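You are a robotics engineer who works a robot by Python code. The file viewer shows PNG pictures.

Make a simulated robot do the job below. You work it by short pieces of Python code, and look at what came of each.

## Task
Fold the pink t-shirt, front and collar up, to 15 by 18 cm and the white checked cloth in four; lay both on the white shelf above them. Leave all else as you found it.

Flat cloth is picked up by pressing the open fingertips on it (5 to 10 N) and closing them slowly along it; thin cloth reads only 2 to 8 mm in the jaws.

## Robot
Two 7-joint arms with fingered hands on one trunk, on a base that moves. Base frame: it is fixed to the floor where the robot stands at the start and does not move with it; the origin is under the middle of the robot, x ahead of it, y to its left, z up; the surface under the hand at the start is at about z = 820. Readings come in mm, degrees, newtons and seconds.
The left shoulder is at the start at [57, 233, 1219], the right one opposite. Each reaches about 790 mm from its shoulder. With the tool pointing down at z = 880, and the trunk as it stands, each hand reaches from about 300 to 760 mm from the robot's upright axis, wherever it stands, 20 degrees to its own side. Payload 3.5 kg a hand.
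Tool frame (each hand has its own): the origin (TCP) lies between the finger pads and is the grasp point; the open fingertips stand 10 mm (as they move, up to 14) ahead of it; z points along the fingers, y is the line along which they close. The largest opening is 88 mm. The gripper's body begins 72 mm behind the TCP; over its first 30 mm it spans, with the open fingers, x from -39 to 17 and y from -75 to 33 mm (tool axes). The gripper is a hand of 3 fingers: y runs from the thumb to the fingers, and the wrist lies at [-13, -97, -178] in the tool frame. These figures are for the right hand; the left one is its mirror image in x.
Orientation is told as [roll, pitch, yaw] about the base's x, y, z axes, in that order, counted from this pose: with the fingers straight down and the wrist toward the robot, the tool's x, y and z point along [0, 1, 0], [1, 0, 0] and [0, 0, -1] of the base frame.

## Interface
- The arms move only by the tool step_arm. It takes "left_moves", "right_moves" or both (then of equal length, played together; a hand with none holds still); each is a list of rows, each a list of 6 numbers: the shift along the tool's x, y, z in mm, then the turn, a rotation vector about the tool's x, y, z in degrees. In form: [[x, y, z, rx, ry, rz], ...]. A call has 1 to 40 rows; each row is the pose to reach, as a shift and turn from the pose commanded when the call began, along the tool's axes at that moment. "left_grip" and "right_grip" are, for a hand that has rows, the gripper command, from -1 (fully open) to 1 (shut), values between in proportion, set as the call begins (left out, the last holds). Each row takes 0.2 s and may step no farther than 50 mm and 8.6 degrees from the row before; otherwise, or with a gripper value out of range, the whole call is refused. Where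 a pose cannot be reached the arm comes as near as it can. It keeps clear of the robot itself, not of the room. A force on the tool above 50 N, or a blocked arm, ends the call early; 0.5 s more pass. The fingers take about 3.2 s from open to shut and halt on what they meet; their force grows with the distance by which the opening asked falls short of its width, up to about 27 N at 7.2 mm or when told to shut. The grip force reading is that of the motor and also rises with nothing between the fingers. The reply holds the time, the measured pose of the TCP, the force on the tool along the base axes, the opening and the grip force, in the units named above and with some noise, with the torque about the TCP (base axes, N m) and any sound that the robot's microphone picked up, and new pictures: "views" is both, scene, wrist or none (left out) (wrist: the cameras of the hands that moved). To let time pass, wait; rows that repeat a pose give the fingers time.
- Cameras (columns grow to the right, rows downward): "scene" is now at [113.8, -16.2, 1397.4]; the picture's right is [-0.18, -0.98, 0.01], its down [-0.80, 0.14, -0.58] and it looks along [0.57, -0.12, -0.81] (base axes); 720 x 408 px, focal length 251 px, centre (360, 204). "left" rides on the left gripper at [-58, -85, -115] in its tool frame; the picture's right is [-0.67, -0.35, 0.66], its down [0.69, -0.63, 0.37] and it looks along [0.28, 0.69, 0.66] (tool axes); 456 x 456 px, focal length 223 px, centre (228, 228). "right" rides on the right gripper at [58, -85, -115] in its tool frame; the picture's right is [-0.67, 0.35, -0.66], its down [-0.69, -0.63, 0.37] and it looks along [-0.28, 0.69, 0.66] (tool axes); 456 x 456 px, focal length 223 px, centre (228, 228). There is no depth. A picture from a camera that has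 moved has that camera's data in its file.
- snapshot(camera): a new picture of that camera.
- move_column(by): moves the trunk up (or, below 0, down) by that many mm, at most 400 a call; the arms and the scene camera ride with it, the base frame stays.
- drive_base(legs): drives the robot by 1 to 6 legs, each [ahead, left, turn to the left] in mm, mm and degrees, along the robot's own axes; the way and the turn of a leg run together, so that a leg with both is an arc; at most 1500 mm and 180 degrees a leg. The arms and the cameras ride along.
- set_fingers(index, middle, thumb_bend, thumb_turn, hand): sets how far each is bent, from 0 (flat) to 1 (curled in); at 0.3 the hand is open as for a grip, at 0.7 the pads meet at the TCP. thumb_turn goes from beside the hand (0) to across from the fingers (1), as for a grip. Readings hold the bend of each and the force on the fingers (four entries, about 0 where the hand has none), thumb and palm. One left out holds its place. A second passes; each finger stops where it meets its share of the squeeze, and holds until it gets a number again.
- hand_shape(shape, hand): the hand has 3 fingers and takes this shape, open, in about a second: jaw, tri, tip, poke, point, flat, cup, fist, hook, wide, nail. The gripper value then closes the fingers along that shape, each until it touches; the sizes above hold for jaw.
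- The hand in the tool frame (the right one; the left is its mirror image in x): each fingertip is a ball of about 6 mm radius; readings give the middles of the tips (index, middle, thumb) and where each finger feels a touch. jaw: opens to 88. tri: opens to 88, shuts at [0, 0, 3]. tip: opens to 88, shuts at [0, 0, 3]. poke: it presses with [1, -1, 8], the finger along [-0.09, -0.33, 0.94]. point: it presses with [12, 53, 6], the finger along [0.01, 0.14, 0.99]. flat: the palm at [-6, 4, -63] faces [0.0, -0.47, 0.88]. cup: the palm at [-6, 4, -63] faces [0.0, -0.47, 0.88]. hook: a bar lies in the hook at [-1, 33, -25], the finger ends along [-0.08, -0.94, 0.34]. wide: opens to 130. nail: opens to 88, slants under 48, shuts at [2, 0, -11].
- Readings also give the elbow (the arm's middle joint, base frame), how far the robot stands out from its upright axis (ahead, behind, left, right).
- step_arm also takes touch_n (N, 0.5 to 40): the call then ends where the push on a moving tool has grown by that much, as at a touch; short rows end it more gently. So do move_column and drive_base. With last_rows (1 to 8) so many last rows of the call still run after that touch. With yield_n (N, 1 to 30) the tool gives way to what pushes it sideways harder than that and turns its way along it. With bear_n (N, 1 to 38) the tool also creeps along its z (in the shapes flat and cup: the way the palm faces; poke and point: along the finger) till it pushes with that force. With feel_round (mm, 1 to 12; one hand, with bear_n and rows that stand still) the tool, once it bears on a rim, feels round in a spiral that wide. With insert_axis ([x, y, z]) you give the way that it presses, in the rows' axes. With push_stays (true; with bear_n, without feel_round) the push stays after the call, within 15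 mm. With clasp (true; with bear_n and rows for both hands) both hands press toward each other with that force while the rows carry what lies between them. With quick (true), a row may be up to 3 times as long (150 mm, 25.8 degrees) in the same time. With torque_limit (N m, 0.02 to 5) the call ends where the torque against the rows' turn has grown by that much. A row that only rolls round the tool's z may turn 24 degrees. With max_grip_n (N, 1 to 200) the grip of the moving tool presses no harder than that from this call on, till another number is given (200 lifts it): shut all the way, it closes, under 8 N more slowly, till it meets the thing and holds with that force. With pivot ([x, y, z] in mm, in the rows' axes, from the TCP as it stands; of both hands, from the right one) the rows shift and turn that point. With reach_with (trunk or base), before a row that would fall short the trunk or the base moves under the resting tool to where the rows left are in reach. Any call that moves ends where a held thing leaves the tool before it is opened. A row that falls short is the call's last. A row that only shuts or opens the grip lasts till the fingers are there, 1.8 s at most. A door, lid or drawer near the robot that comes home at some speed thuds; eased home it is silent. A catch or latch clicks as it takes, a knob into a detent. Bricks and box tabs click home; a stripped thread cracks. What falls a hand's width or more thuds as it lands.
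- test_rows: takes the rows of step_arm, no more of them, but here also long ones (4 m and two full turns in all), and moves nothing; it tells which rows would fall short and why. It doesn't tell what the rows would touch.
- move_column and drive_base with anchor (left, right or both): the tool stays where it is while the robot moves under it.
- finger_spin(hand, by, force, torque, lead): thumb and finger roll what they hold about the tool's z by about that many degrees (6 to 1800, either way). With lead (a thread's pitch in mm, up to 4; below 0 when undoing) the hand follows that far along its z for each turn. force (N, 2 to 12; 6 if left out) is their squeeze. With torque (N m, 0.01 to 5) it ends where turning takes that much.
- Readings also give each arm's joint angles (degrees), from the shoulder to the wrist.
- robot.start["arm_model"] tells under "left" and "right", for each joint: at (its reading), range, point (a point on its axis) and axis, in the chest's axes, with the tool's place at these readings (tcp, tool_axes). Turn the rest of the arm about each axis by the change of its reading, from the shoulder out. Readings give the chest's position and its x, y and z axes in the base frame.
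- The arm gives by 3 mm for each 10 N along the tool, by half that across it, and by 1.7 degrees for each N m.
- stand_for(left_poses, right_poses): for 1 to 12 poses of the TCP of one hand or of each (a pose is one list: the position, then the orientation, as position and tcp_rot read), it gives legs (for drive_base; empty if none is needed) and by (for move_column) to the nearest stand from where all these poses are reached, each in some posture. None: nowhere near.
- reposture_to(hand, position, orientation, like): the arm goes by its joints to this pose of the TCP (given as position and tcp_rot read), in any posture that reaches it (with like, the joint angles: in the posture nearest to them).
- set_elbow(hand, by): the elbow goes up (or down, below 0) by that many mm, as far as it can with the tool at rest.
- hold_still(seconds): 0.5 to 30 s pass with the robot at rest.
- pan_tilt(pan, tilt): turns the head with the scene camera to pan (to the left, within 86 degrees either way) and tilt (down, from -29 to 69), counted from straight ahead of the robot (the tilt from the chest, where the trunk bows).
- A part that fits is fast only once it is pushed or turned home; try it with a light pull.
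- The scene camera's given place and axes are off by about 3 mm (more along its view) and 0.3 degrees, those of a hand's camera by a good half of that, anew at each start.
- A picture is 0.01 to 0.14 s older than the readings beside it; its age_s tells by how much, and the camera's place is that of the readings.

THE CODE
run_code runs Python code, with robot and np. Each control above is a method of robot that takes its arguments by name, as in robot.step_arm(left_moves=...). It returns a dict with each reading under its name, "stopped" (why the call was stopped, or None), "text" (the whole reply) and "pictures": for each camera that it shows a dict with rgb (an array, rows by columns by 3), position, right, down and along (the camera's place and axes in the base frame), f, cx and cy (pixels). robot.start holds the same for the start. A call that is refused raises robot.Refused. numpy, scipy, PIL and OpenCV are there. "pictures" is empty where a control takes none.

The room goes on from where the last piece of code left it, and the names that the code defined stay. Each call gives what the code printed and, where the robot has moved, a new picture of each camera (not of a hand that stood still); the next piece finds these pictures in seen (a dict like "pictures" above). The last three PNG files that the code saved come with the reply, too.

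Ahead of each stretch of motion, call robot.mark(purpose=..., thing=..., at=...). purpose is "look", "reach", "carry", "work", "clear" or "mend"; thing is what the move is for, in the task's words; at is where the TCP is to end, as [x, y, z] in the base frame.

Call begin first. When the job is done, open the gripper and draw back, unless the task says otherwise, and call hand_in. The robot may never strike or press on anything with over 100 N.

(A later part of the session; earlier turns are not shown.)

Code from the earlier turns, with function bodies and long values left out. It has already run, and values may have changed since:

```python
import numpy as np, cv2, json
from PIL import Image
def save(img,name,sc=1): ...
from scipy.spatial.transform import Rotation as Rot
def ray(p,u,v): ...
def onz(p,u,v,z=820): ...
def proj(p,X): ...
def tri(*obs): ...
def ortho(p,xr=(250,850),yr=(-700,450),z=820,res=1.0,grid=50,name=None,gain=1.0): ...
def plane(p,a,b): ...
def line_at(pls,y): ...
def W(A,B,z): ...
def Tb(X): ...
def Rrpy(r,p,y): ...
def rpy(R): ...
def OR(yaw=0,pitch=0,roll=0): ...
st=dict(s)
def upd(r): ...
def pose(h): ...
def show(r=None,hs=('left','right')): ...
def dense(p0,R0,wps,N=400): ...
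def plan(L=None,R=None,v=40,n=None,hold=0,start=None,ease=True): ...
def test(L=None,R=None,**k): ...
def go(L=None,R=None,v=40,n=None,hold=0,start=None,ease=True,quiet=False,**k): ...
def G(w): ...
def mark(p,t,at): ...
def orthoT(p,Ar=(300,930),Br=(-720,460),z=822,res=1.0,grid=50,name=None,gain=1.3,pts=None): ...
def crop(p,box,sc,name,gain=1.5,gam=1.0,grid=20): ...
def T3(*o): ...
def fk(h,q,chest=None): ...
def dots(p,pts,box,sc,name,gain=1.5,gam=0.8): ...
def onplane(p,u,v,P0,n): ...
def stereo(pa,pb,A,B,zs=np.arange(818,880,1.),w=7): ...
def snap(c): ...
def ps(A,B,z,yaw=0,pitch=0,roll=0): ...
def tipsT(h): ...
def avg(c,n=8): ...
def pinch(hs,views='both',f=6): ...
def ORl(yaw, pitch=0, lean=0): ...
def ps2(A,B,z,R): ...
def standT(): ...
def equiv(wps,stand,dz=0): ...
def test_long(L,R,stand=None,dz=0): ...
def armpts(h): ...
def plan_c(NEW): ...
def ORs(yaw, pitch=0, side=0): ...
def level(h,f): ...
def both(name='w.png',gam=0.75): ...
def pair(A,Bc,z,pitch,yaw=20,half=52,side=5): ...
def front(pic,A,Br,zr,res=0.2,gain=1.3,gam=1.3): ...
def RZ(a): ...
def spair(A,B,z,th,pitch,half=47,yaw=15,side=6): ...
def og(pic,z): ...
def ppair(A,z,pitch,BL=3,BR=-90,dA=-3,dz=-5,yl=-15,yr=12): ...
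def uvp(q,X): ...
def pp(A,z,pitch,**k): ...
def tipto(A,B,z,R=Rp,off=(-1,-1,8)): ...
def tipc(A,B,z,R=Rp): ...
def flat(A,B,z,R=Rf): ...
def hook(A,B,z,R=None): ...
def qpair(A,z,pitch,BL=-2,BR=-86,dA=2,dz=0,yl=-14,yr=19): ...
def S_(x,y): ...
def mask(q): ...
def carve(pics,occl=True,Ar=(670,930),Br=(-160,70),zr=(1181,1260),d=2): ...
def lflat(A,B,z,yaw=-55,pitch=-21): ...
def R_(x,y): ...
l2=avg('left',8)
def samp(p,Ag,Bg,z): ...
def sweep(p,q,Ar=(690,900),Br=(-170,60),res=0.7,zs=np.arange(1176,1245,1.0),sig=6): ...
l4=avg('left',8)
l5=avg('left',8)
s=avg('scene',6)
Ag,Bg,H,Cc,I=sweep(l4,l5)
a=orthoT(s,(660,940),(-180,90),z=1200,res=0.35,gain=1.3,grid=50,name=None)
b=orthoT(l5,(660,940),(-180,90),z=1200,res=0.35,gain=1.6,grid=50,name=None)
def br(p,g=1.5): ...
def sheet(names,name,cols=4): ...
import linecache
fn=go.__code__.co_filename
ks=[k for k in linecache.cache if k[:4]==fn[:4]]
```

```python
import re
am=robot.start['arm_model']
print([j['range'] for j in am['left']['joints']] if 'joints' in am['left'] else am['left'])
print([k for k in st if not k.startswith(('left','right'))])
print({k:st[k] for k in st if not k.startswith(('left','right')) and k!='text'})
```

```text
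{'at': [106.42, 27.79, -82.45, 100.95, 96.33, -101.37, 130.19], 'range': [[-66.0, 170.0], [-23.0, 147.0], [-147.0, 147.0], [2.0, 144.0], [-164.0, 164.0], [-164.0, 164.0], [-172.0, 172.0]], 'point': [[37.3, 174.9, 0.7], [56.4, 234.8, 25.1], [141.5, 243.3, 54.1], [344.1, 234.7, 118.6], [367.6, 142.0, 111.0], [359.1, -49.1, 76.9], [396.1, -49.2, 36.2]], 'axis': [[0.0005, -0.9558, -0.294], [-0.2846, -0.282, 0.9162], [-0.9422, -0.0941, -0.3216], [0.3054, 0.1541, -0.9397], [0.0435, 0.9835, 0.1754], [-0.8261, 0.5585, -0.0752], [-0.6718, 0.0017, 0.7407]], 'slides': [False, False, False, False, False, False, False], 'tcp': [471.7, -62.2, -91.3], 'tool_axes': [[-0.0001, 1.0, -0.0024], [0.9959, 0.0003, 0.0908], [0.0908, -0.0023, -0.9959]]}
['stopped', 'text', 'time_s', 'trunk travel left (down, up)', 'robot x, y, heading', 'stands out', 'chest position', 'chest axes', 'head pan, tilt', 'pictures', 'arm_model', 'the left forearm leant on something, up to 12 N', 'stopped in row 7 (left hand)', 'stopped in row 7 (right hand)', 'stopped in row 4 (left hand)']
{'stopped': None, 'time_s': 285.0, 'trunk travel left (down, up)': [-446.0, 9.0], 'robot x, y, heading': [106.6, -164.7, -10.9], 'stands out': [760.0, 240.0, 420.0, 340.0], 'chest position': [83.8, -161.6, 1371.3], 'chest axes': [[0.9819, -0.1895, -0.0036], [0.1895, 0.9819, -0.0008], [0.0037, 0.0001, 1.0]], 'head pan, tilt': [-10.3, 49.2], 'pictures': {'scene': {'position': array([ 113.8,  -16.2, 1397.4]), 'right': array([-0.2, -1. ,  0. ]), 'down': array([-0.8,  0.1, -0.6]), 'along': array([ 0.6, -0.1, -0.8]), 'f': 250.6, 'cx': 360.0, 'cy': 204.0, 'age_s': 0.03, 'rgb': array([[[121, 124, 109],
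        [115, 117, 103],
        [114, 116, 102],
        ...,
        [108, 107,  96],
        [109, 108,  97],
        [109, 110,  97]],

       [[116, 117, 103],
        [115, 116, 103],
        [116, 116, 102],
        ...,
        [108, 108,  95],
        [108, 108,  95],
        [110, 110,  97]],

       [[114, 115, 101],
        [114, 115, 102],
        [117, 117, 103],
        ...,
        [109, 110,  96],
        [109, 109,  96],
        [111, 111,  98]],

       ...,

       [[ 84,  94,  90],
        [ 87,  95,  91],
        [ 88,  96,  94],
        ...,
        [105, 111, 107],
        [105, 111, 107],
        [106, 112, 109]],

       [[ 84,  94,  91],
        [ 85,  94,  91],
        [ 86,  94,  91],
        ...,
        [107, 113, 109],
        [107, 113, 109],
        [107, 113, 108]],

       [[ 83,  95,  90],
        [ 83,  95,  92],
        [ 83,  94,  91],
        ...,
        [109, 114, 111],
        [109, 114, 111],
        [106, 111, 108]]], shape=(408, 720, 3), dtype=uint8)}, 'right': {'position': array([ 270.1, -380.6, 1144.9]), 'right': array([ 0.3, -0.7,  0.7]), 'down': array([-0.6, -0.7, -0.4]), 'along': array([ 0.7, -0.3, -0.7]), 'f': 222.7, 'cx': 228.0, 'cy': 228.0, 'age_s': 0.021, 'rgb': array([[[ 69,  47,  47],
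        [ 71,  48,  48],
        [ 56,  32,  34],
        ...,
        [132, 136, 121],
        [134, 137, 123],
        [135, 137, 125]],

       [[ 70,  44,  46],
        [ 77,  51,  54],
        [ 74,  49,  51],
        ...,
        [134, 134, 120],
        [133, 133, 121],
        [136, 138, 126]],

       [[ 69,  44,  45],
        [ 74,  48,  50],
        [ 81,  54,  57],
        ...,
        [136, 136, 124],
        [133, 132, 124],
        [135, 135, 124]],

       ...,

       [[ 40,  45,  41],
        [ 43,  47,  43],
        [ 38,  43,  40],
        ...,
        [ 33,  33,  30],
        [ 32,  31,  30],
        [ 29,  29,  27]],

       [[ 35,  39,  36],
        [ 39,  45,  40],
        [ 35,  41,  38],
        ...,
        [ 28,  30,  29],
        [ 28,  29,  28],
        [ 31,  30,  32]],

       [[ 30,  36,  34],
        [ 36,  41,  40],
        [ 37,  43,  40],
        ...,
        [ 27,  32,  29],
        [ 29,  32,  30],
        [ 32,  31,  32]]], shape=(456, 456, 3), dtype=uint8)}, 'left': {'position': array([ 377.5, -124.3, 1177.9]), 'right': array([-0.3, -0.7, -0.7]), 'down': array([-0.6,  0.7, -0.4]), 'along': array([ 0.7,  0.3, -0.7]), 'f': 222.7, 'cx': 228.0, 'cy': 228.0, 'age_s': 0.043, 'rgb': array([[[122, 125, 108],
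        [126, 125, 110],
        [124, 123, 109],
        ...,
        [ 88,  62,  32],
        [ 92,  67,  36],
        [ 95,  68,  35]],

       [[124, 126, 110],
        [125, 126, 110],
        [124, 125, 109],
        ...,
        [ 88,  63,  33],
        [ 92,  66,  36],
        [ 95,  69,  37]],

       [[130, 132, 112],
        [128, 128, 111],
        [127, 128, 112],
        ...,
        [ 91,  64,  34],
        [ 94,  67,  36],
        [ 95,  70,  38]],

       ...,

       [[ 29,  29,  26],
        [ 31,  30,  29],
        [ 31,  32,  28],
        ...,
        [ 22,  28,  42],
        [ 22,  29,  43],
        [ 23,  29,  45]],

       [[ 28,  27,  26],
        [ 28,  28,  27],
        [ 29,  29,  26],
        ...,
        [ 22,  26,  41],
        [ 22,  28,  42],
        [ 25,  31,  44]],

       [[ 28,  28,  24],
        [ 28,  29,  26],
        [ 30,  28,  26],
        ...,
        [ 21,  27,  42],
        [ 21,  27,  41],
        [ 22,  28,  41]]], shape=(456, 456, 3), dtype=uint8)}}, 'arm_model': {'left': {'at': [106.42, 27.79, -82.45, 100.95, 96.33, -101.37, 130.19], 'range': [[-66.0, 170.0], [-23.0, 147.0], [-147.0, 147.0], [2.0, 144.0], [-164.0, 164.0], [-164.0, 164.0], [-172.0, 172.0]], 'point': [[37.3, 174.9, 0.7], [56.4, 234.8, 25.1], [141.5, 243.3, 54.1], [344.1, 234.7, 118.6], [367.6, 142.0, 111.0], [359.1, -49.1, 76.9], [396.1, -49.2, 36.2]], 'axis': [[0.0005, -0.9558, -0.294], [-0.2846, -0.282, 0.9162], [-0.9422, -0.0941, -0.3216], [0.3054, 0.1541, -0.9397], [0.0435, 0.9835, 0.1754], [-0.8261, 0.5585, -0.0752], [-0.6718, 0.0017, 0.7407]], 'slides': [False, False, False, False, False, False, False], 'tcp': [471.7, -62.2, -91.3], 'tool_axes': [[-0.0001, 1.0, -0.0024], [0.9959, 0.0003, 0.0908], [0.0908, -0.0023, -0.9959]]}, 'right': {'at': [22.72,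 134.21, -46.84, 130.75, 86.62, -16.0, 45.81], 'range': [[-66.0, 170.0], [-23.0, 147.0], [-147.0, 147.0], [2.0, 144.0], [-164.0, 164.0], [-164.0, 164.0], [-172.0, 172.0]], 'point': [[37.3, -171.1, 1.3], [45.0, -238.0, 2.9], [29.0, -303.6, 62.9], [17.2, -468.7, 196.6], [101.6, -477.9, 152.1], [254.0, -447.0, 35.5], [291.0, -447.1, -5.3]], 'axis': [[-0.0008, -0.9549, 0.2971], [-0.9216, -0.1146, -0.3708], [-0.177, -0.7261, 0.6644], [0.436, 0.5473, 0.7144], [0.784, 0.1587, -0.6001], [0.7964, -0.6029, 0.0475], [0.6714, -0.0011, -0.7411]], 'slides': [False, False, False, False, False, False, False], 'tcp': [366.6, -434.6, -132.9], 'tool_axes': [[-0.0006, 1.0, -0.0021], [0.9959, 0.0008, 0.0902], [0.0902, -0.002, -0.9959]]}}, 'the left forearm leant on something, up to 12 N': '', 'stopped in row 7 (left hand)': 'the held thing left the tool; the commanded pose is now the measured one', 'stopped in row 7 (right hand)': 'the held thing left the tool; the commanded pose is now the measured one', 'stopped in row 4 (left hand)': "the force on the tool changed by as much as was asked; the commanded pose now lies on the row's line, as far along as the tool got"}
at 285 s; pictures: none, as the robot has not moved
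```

```python
names=[k for k in globals() if re.match(r'SH\d+',k)];print(names)
def sheet2(ns,name):
    rows=[]
    for n in ns:
        t=globals()[n];ims=[]
        for i,p in enumerate(t[:3]):
            if p is None: im=np.zeros((456,456,3),np.uint8)
            elif p['rgb'].shape[1]==720: im=cv2.resize(br(p,1.3)[40:268,150:378],(456,456),interpolation=cv2.INTER_CUBIC)
            else: im=br(p)
            im=np.ascontiguousarray(im);cv2.putText(im,n,(5,20),0,0.7,(255,255,0),2);ims.append(im)
        rows.append(np.hstack(ims))
    Image.fromarray(np.vstack(rows)).save(name)
sheet2(['SH20','SH21','SH22','SH23'],'rev3.png')
sheet2(names[0:4],'rev1.png');sheet2(names[4:8],'rev2.png')
```

```text
['SH1', 'SH2', 'SH3', 'SH4', 'SH5', 'SH6', 'SH7', 'SH8', 'SH9', 'SH10', 'SH11', 'SH12', 'SH13', 'SH14', 'SH15', 'SH16', 'SH17', 'SH18', 'SH19', 'SH20', 'SH21', 'SH22', 'SH23', 'SH24', 'SH25', 'SH26', 'SH27']
at 285 s; pictures: rev3.png, rev1.png, rev2.png
```

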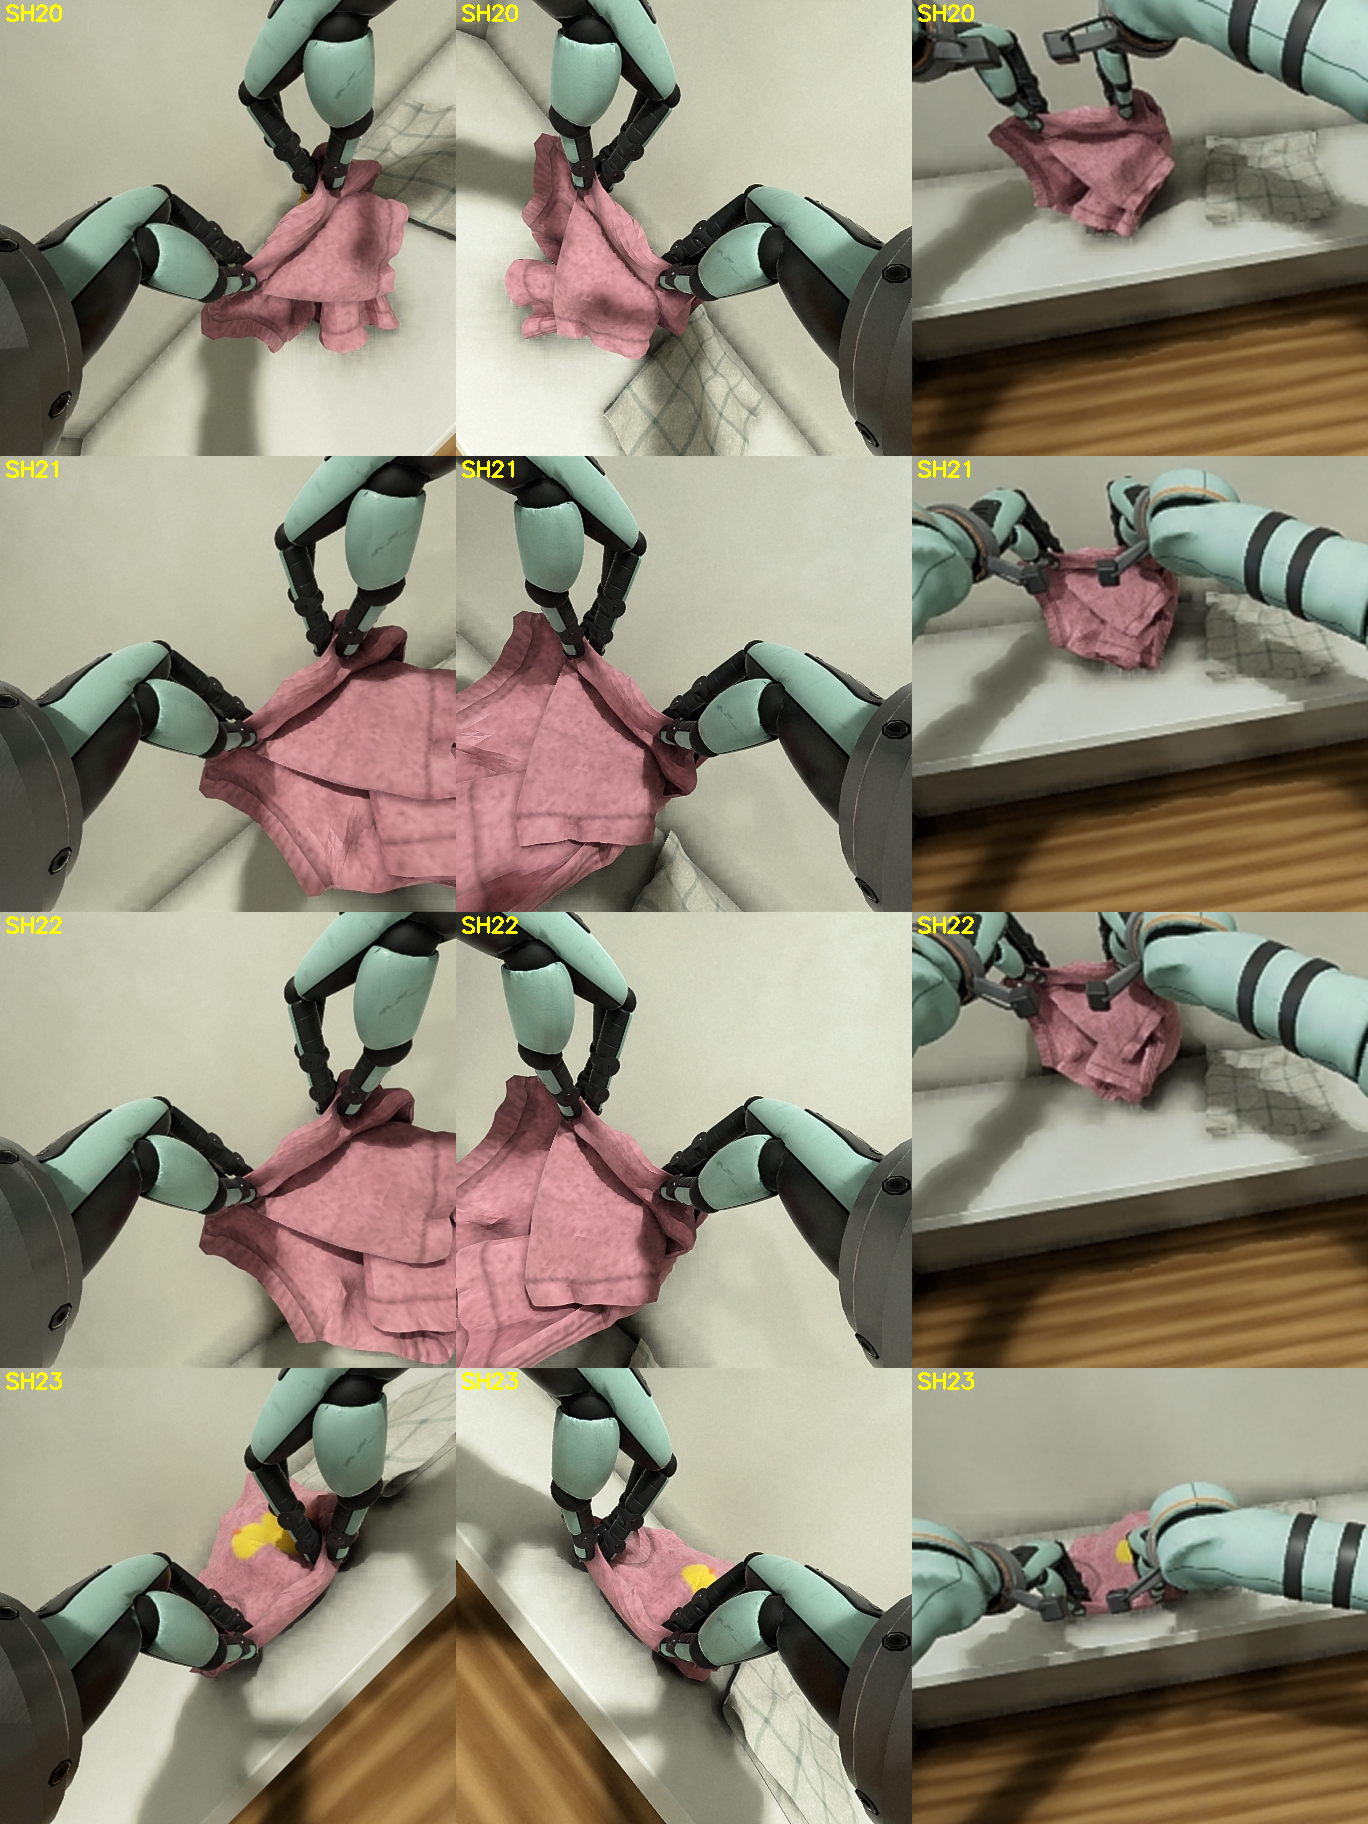

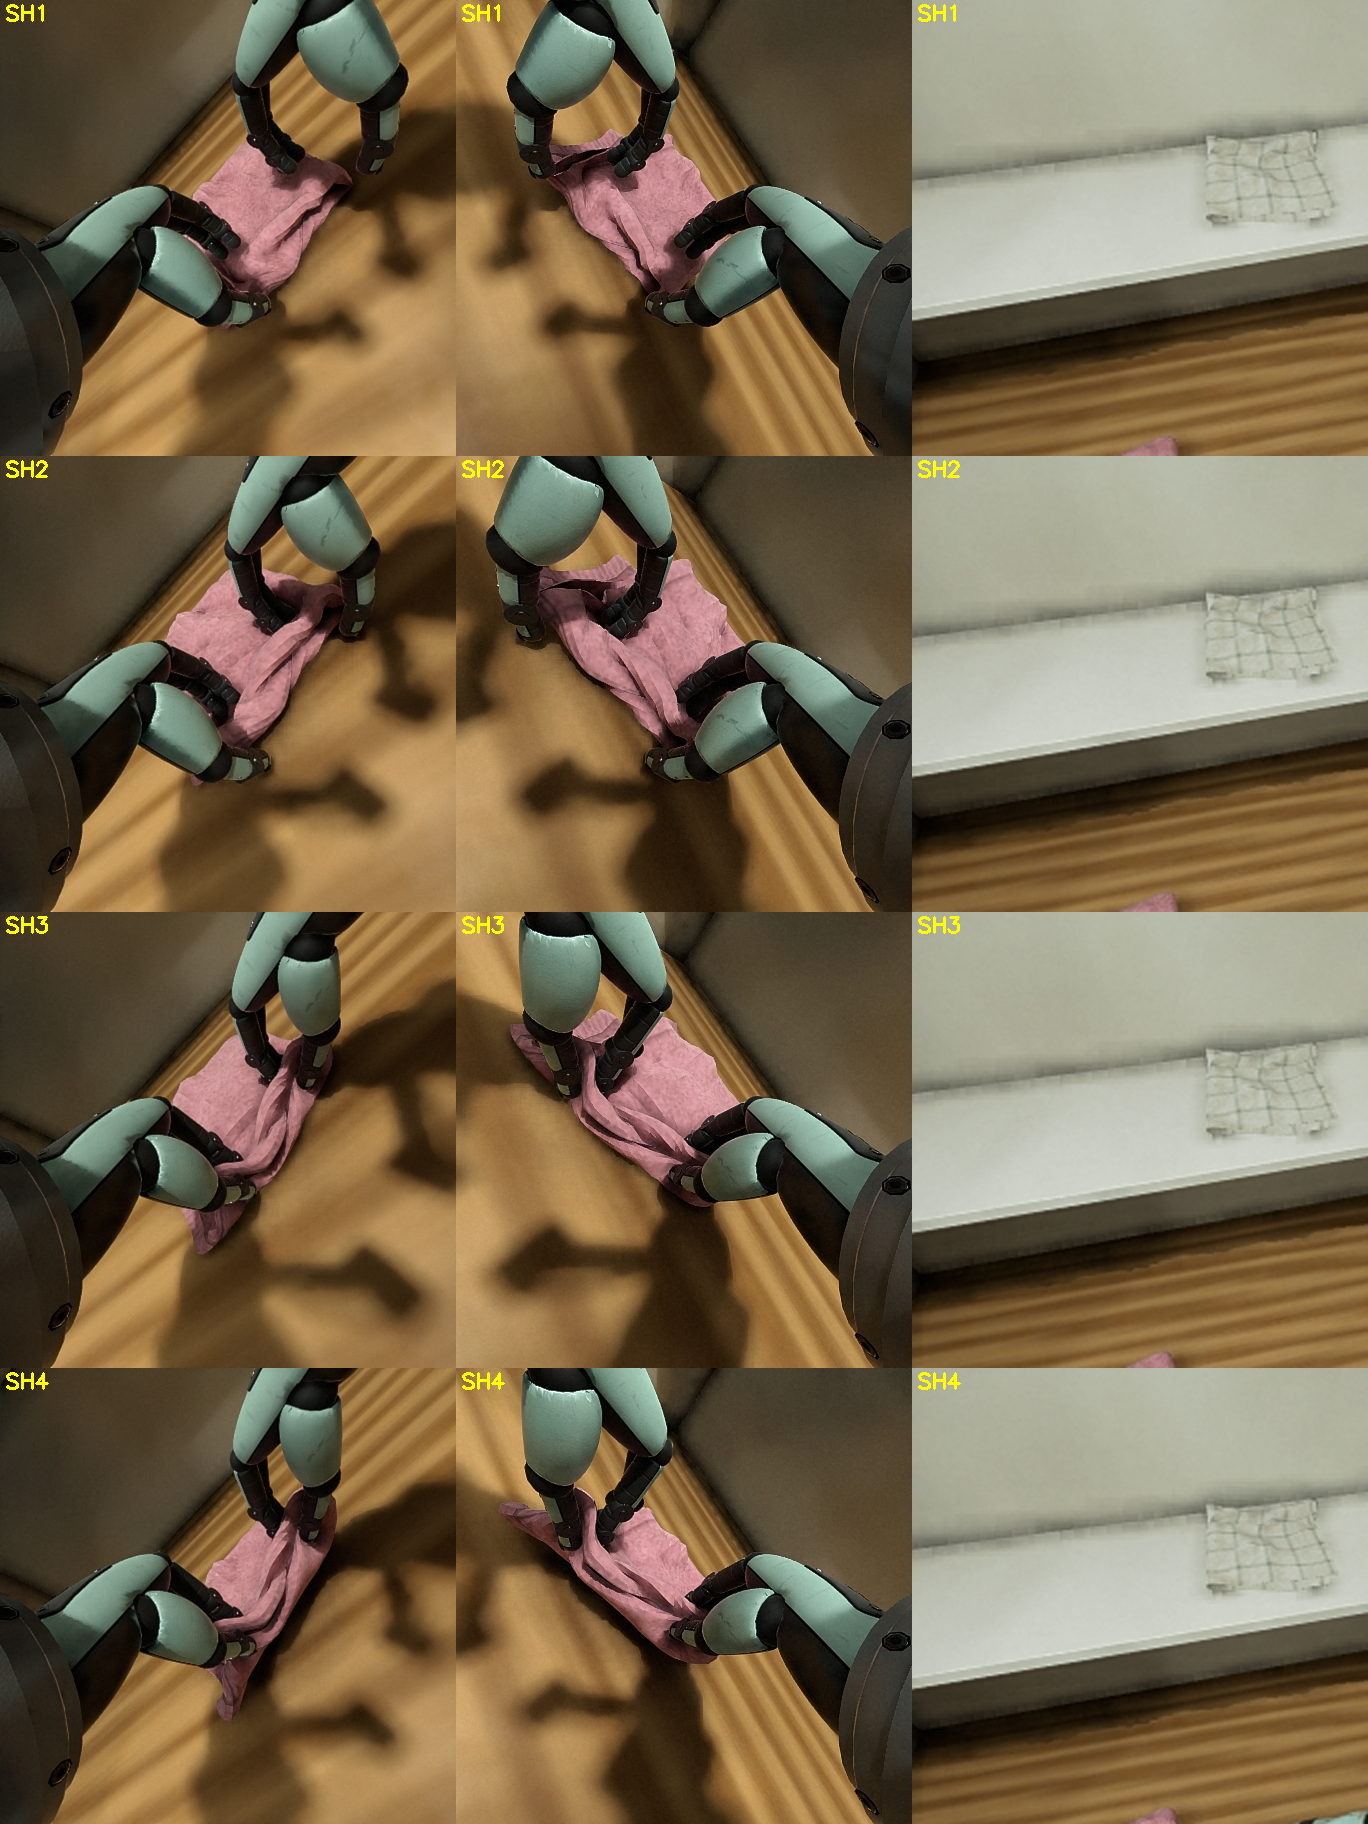

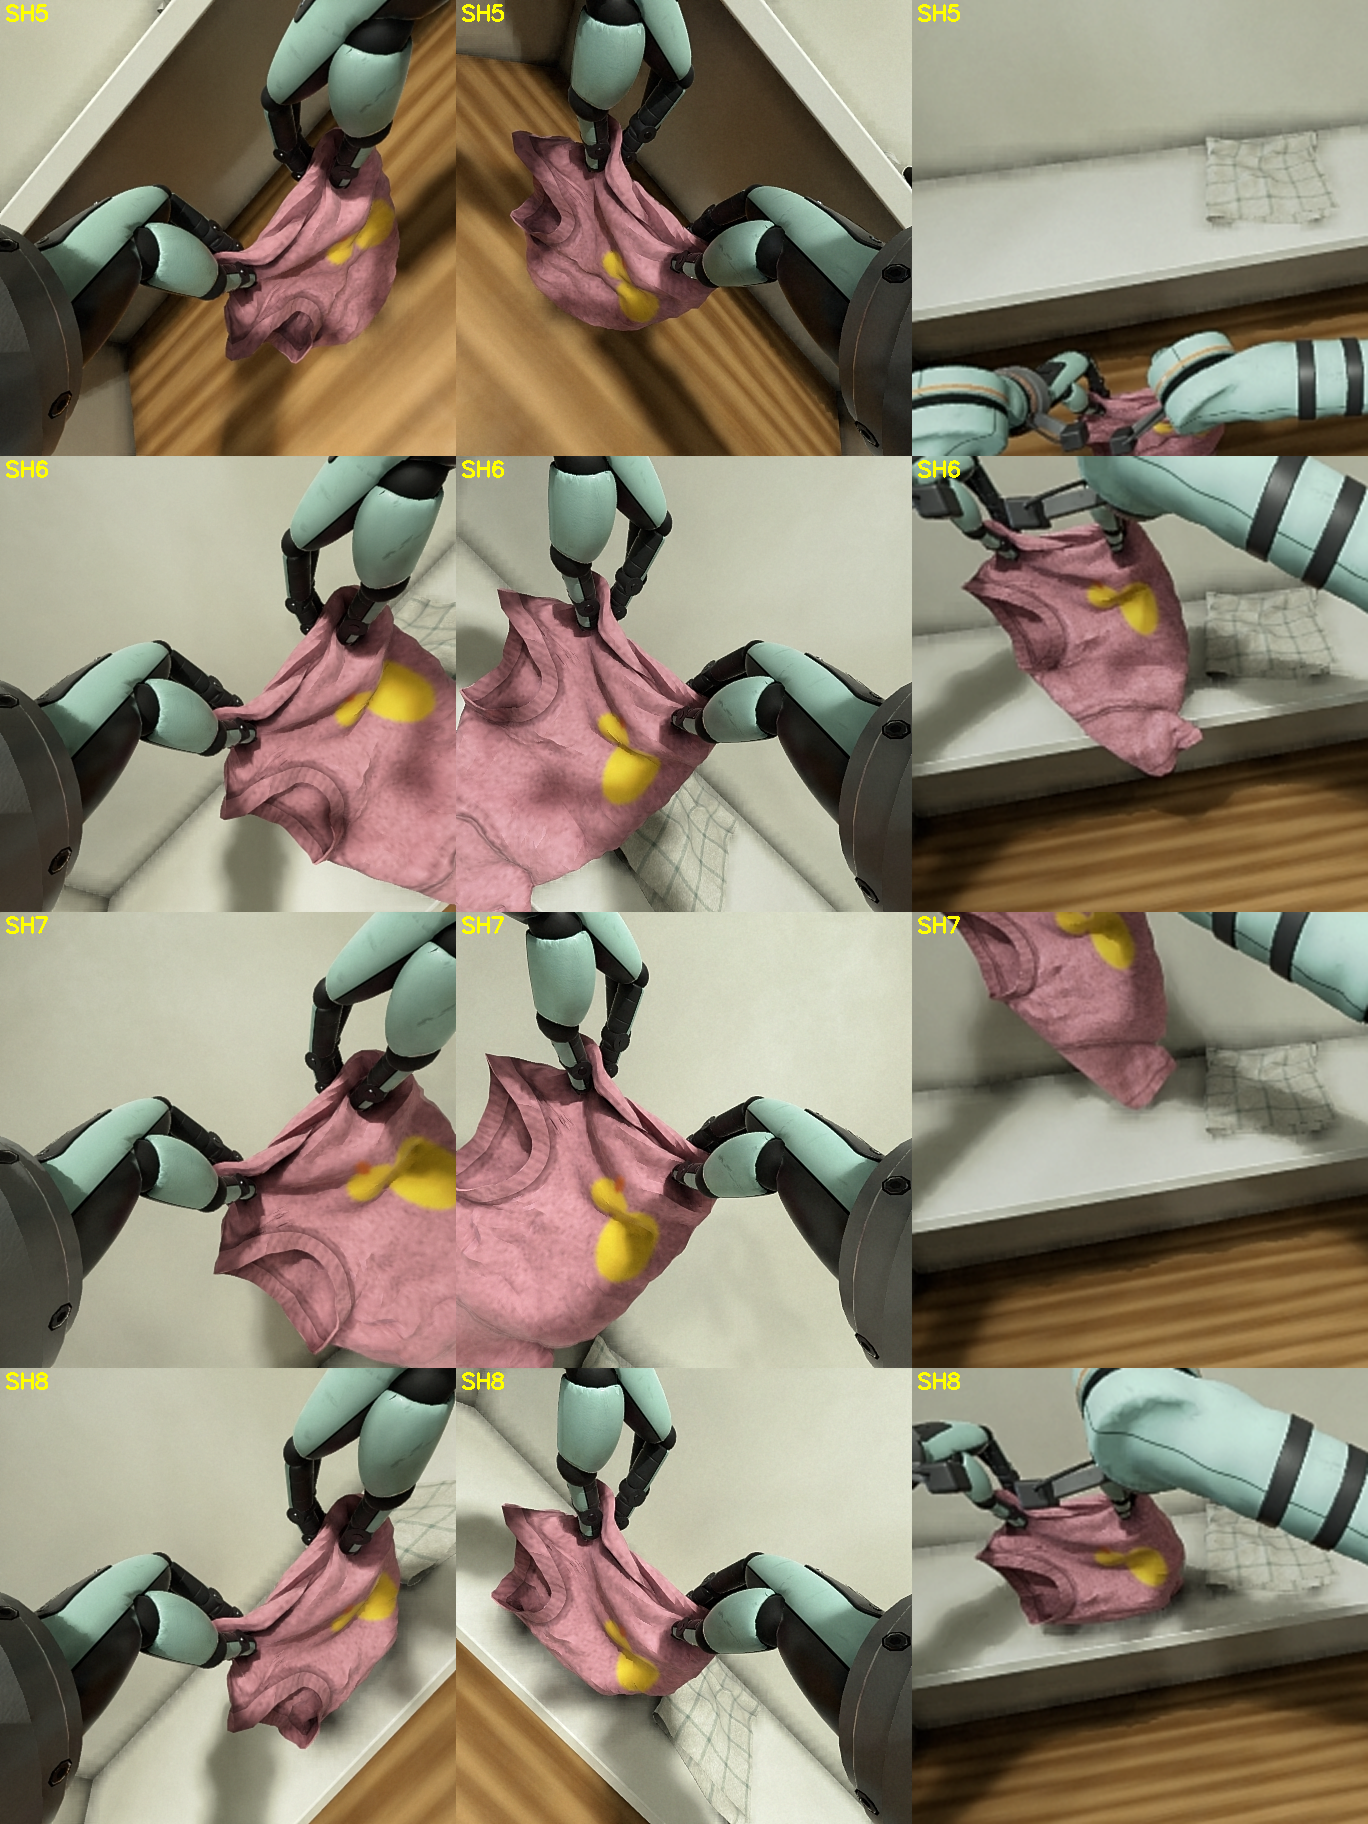

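```python
print(Tb(np.r_[st['robot x, y, heading'][:2],0]))
def wrist(h,w): return Tb(w[0]+w[1]@np.array([13 if h=='left' else -13,-97,-178]))
def cam(h,w): return Tb(w[0]+w[1]@np.array([-58 if h=='left' else 58,-85,-115]))
def ORl(yaw,pitch=0,lean=0):
    # lean: tilt about the closing line; lean>0 moves the top of the hand to the hand's own left
    return OR(yaw,pitch)@Rot.from_euler('y',-lean,degrees=True).as_matrix()
for h,w,sh in [('left',(W(833,12,1193),ORl(-55,-6,-22)),np.array([165,86,1375])),('left',(W(833,12,1193),ORl(-45,-10,-20)),np.array([165,86,1375])),
  ('right',(W(722,8,1193),ORl(55,-6,10)),np.array([130,-392,1376])),('right',(W(722,8,1193),ORl(45,-8,5)),np.array([130,-392,1376]))]:
    print(h,wrist(h,w),cam(h,w),[round(np.linalg.norm(wrist(h,w)-sh-np.array([0,d,0]))) for d in (0,80,130)])
```

```text
[ 124.8 -151.4    0. ]
left [ 722.7   74.2 1351.8] [ 700.1   33.  1268.5] [558, 566, 576]
left [ 710.    66.2 1345.3] [ 696.6   15.7 1265.1] [546, 555, 566]
right [ 641.2  -75.8 1359.4] [ 604.2  -25.9 1286.7] [601, 563, 544]
right [ 634.7  -75.7 1356.2] [ 603.8  -14.4 1289.6] [596, 558, 538]
at 285 s; pictures: none, as the robot has not moved
```

```python
Rw=[flat(728,-40,1222),flat(725,-100,1268,OR(38,-15)),(W(668,-190,1262),OR(22,-10))]
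Lw=[(W(835,-25,1264),ORl(-28,-12,-10)),(W(828,-40,1263),ORl(-40,-10,-14)),(W(820,-60,1262),ORl(-50,-8,-17))]
r=test(Lw,Rw,v=26)
stand=(124.8,-46,standT()[2]);print(standT())
gl=(W(831,14,1193),ORl(-65,-6,-20));gr=(W(716,0,1193),ORl(18,-5,-18))
print(wrist('left',gl),cam('left',gl),wrist('right',gr),cam('right',gr))
print(test_long([gl],[gr],stand))
a=orthoT(l2,(680,880),(-70,70),z=1188,res=0.25,gain=1.6,grid=20)
b=orthoT(l4,(680,880),(-70,70),z=1192,res=0.25,gain=1.6,grid=20)
c=orthoT(s,(680,880),(-70,70),z=1190,res=0.25,gain=1.3,grid=20)
Image.fromarray(np.hstack([a,b,c])).save('o.png')
```

```text
every row is in reach
left fingertips at the last pose, as now bent (base frame): [[813.0, -181.0, 1277.0], [829.0, -174.0, 1277.0], [787.0, -212.0, 1289.0]]
right fingertips at the last pose, as now bent (base frame): [[712.0, -236.0, 1297.0], [725.0, -252.0, 1294.0], [670.0, -222.0, 1309.0]]
(np.float64(124.82368549917737), np.float64(-151.3561942518457), -4.300000000000001)
[ 738.5   97.1 1353.6] [ 706.3   59.3 1271.9] [ 631.2  -98.4 1349.2] [ 618.9  -10.9 1312.4]
every row is in reach
at 285 s; pictures: scene, o.png
```

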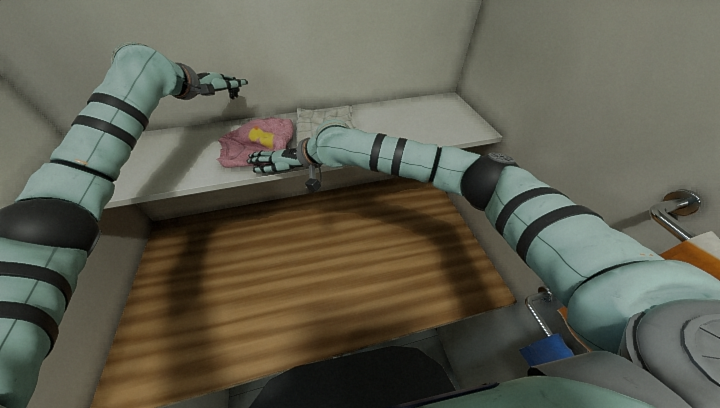

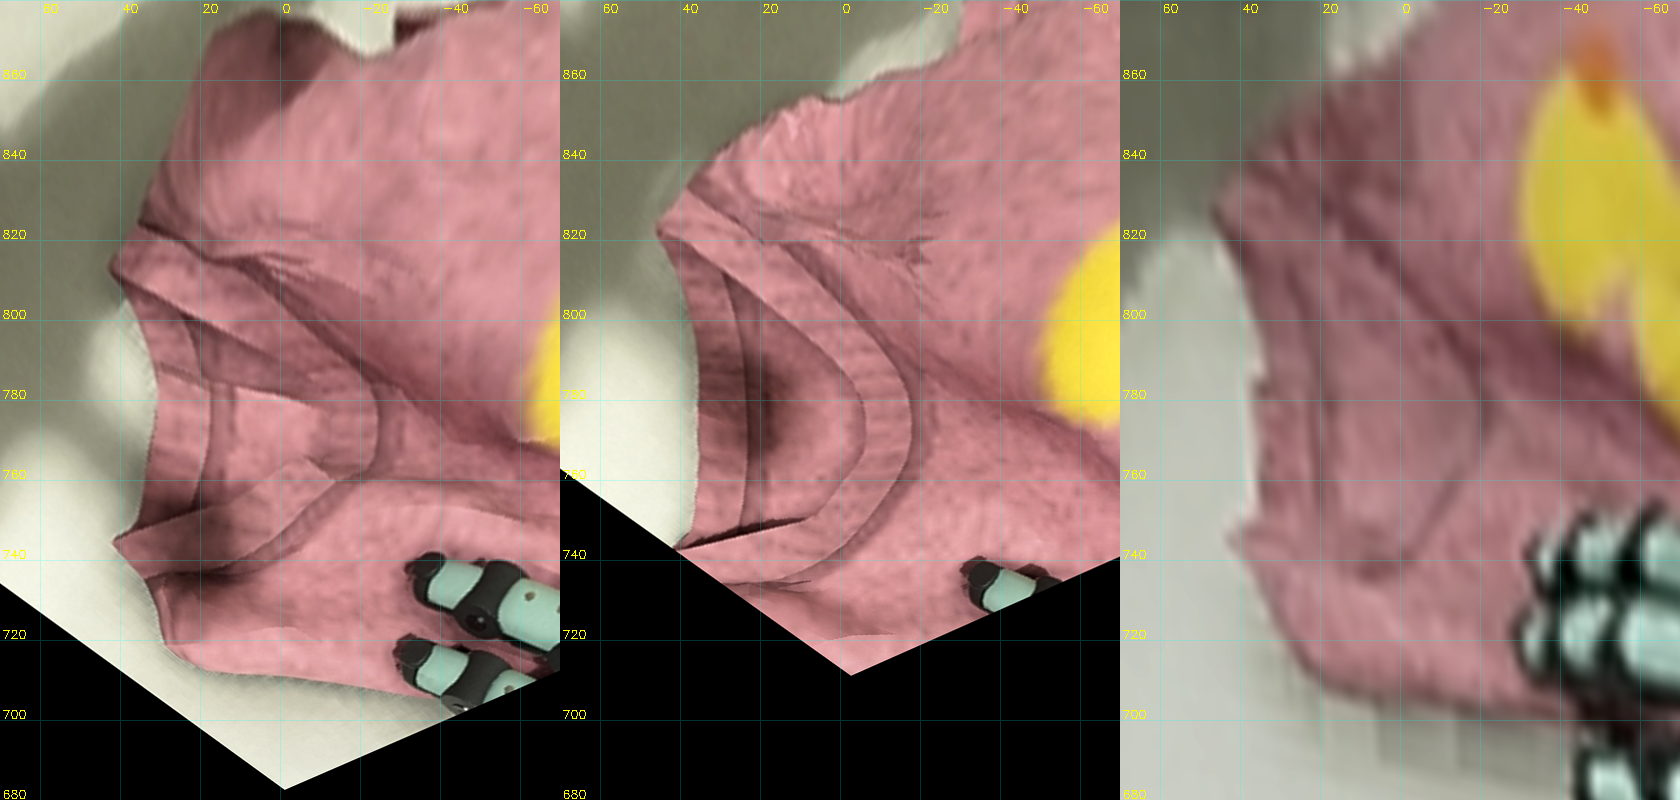

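```python
mark('mend','pink t-shirt',W(744,-20,1262))
r=go(Lw,Rw,v=28,views='none')
r=upd(robot.hand_shape(shape='jaw',hand='right'));r=upd(robot.hand_shape(shape='jaw',hand='left'))
r=upd(robot.drive_base(legs=[[-8,105,0]]));show(r);print(standT(),st['stands out'])
s=avg('scene',6);l,r_=both()
orthoT(s,(660,940),(-180,90),z=1190,res=0.35,gain=1.3,grid=20,name='o.png');
```

```text
t 288.3 stopped: None
left T [ 819.4  -59.7 1262.4] rpy [ 17.   -7.9 -49.9] F [0.6, 0.5, 0.3] w 40.0 gf 0.1 ff [0.0, 0.0, 0.0, 0.0, 0.0, 0.0] elb [ 467.3  137.6 1337. ] q [ 72.  32. -35.  59.  79. -74.   0.]
right T [ 667.2 -190.9 1262.2] rpy [ -0.2 -10.1  21.9] F [-0.9, 0.0, -0.7] w 0.0 gf 0.1 ff [0.0, 0.0, 0.0, 0.0, 0.0, 0.0] elb [ 420.5 -502.  1381. ] q [ 81.  38. -62.  96.  75. -79.  74.]
t 291.9 stopped: None
left T [ 820.1   52.7 1261.6] rpy [ 17.   -8.4 -49.9] F [1.2, 0.0, 1.5] w 88.1 gf 0.0 ff [0.0, 0.1, 0.0, 0.1, 0.0, 0.0] elb [ 467.1  243.3 1336. ] q [ 72.  32. -35.  59.  79. -74.  -0.]
right T [ 666.8  -78.4 1262.6] rpy [ -0.6 -10.   22. ] F [0.0, 0.5, -1.7] w 85.6 gf 0.2 ff [0.1, 0.0, 0.0, 0.0, 0.0, 0.0] elb [ 420.3 -396.3 1381. ] q [ 81.  38. -62.  96.  75. -79.  74.]
(np.float64(128.27243063521027), np.float64(-49.786680336563585), -4.1) [740.0, 250.0, 400.0, 380.0]
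at 292 s; pictures: scene, right, left, w.png, o.png
```

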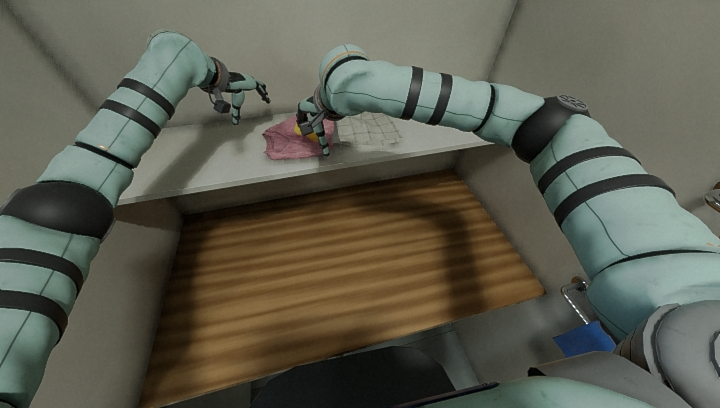

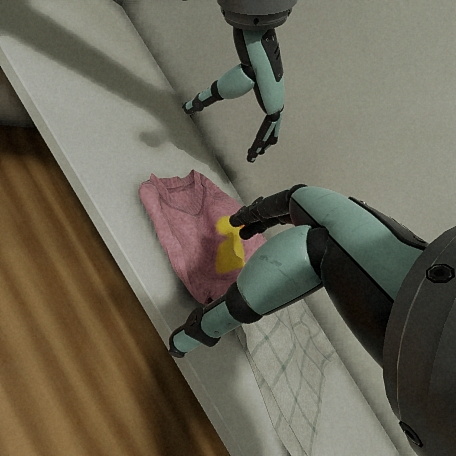

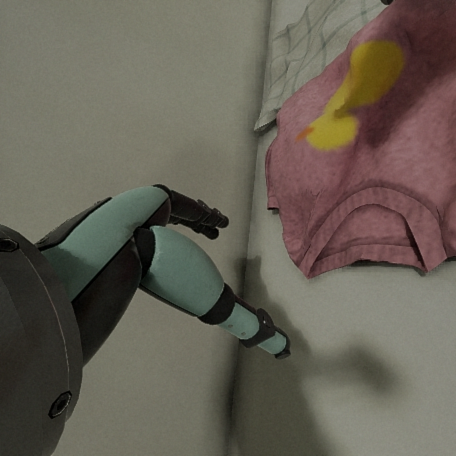

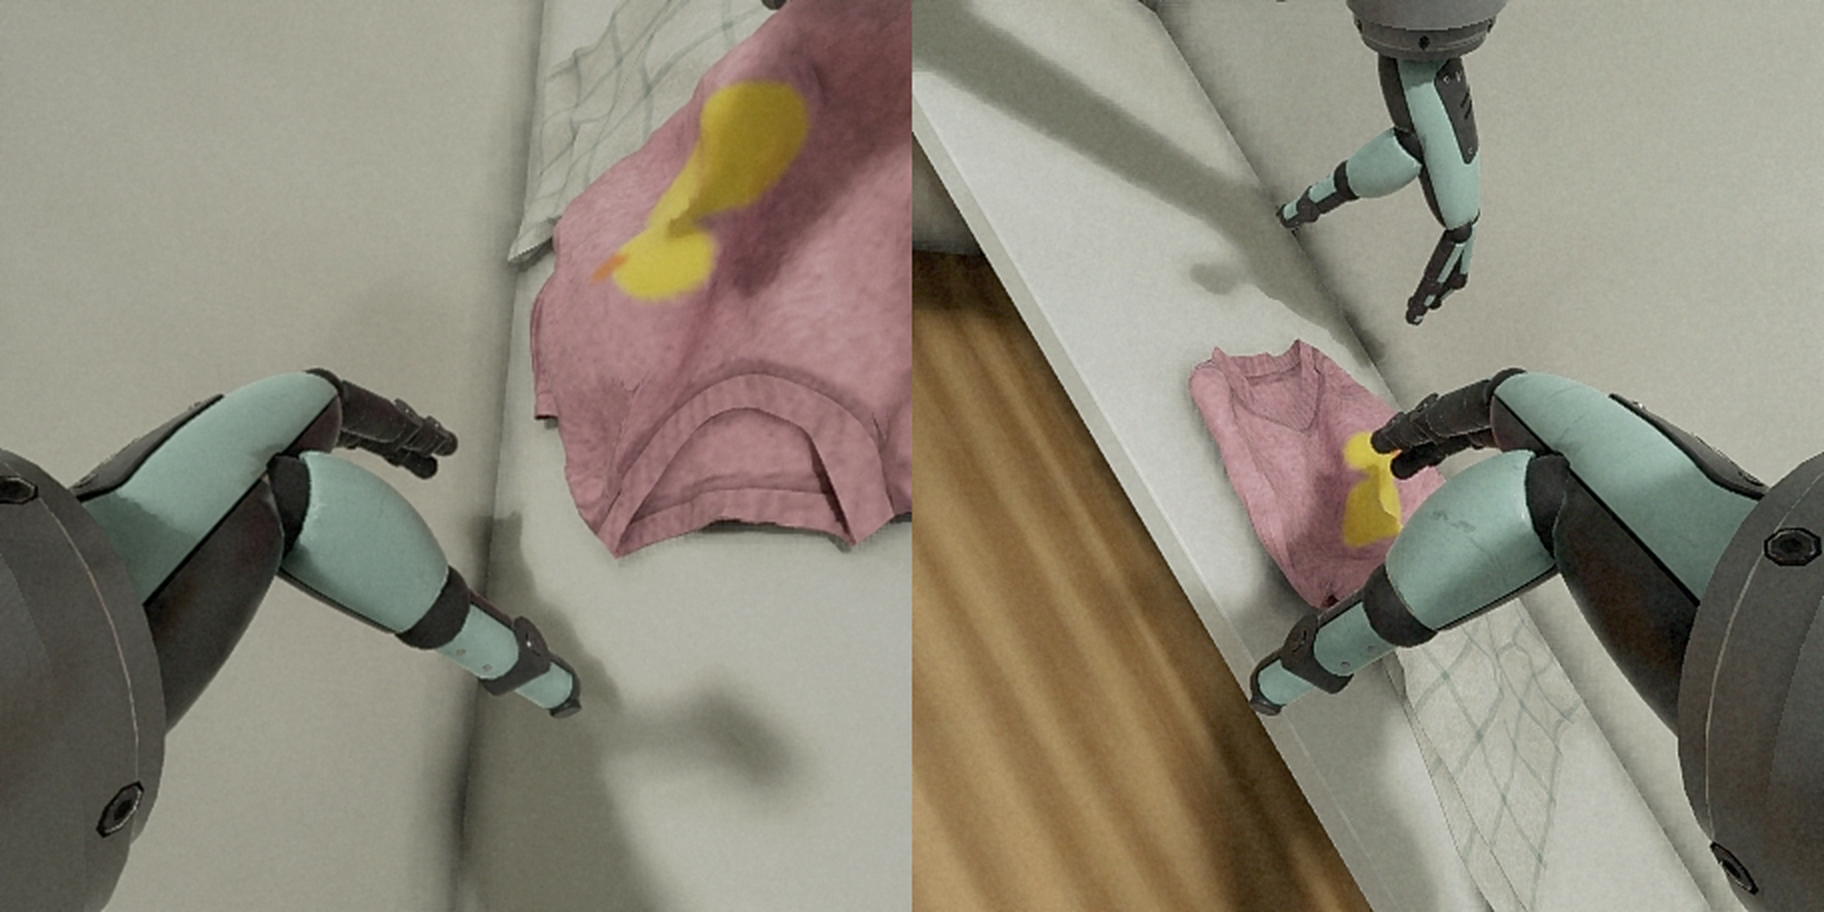

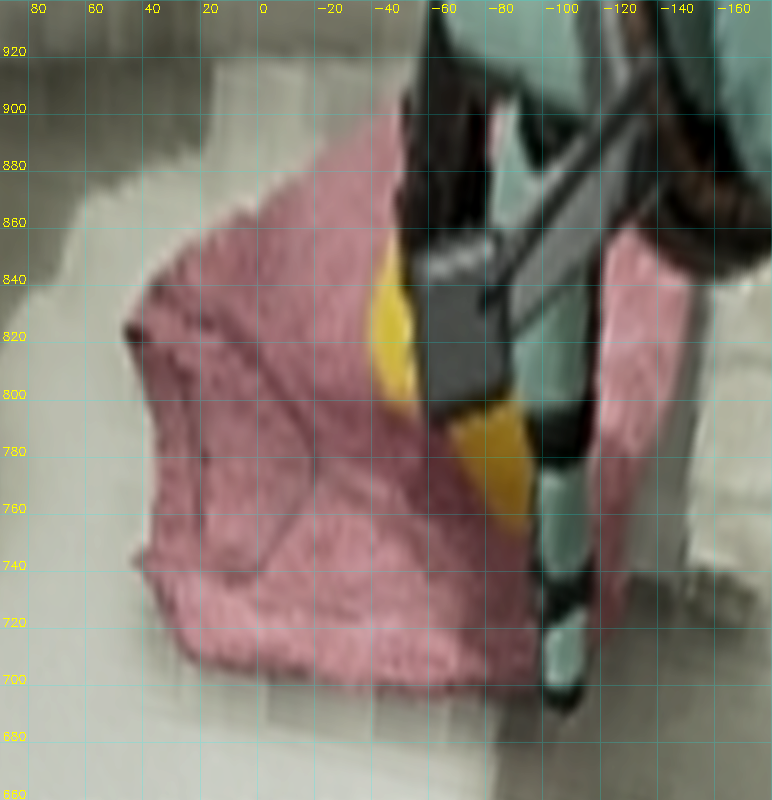

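```python
def ftips(h): return np.round(tipsT(h),1).tolist()
RLg=ORl(-65,-5,-19);RRg=ORl(18,-5,-16)
Lw=[(W(830,32,1245),ORl(-60,-6,-19)),(W(833,18,1218),RLg)]
Rw=[(W(700,-20,1248),ORl(19,-7,-10)),(W(716,4,1218),RRg)]
r=test(Lw,Rw,v=14)
if 'every row' in r['text']:
    mark('reach','pink t-shirt',W(775,10,1193))
    r=go(Lw,Rw,v=14,left_grip=G(34),right_grip=G(34),views='none')
    print(ftips('left'),ftips('right'),st['left_fingertips'])
    l,r_=both()
```

```text
every row is in reach
left fingertips at the last pose, as now bent (base frame): [[840.0, -132.0, 1219.0], [853.0, -129.0, 1222.0], [813.0, -37.0, 1213.0]]
right fingertips at the last pose, as now bent (base frame): [[759.0, -70.0, 1222.0], [762.0, -82.0, 1217.0], [662.0, -94.0, 1213.0]]
t 294.7 stopped: None
left T [ 833.2   11.5 1218.1] rpy [ 19.3  -4.8 -64.9] F [0.7, -1.5, 1.8] w 34.7 gf 0.1 ff [0.1, 0.1, 0.0, 0.0, 0.0, 0.1] elb [ 473.2  190.7 1339. ] q [ 75.  23. -33.  40.  86. -70. -29.]
right T [ 716.3   -3.2 1218.1] rpy [16.1 -5.3 18.1] F [0.4, 0.1, -1.8] w 34.0 gf 0.1 ff [0.0, 0.1, 0.0, 0.0, 0.0, 0.0] elb [ 437.8 -312.7 1346. ] q [ 80.  20. -59.  67.  78. -65.  63.]
[[839.4, -11.8, 1216.3], [851.3, -5.1, 1220.3], [824.0, 32.4, 1214.5]] [[736.8, 9.5, 1219.0], [740.5, -3.4, 1215.2], [694.6, -9.3, 1214.3]] [[-5.3, 23.5, 2.2], [8.9, 22.8, 2.8], [-0.1, -23.0, 1.7]]
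at 295 s; pictures: scene, right, left, w.png
```

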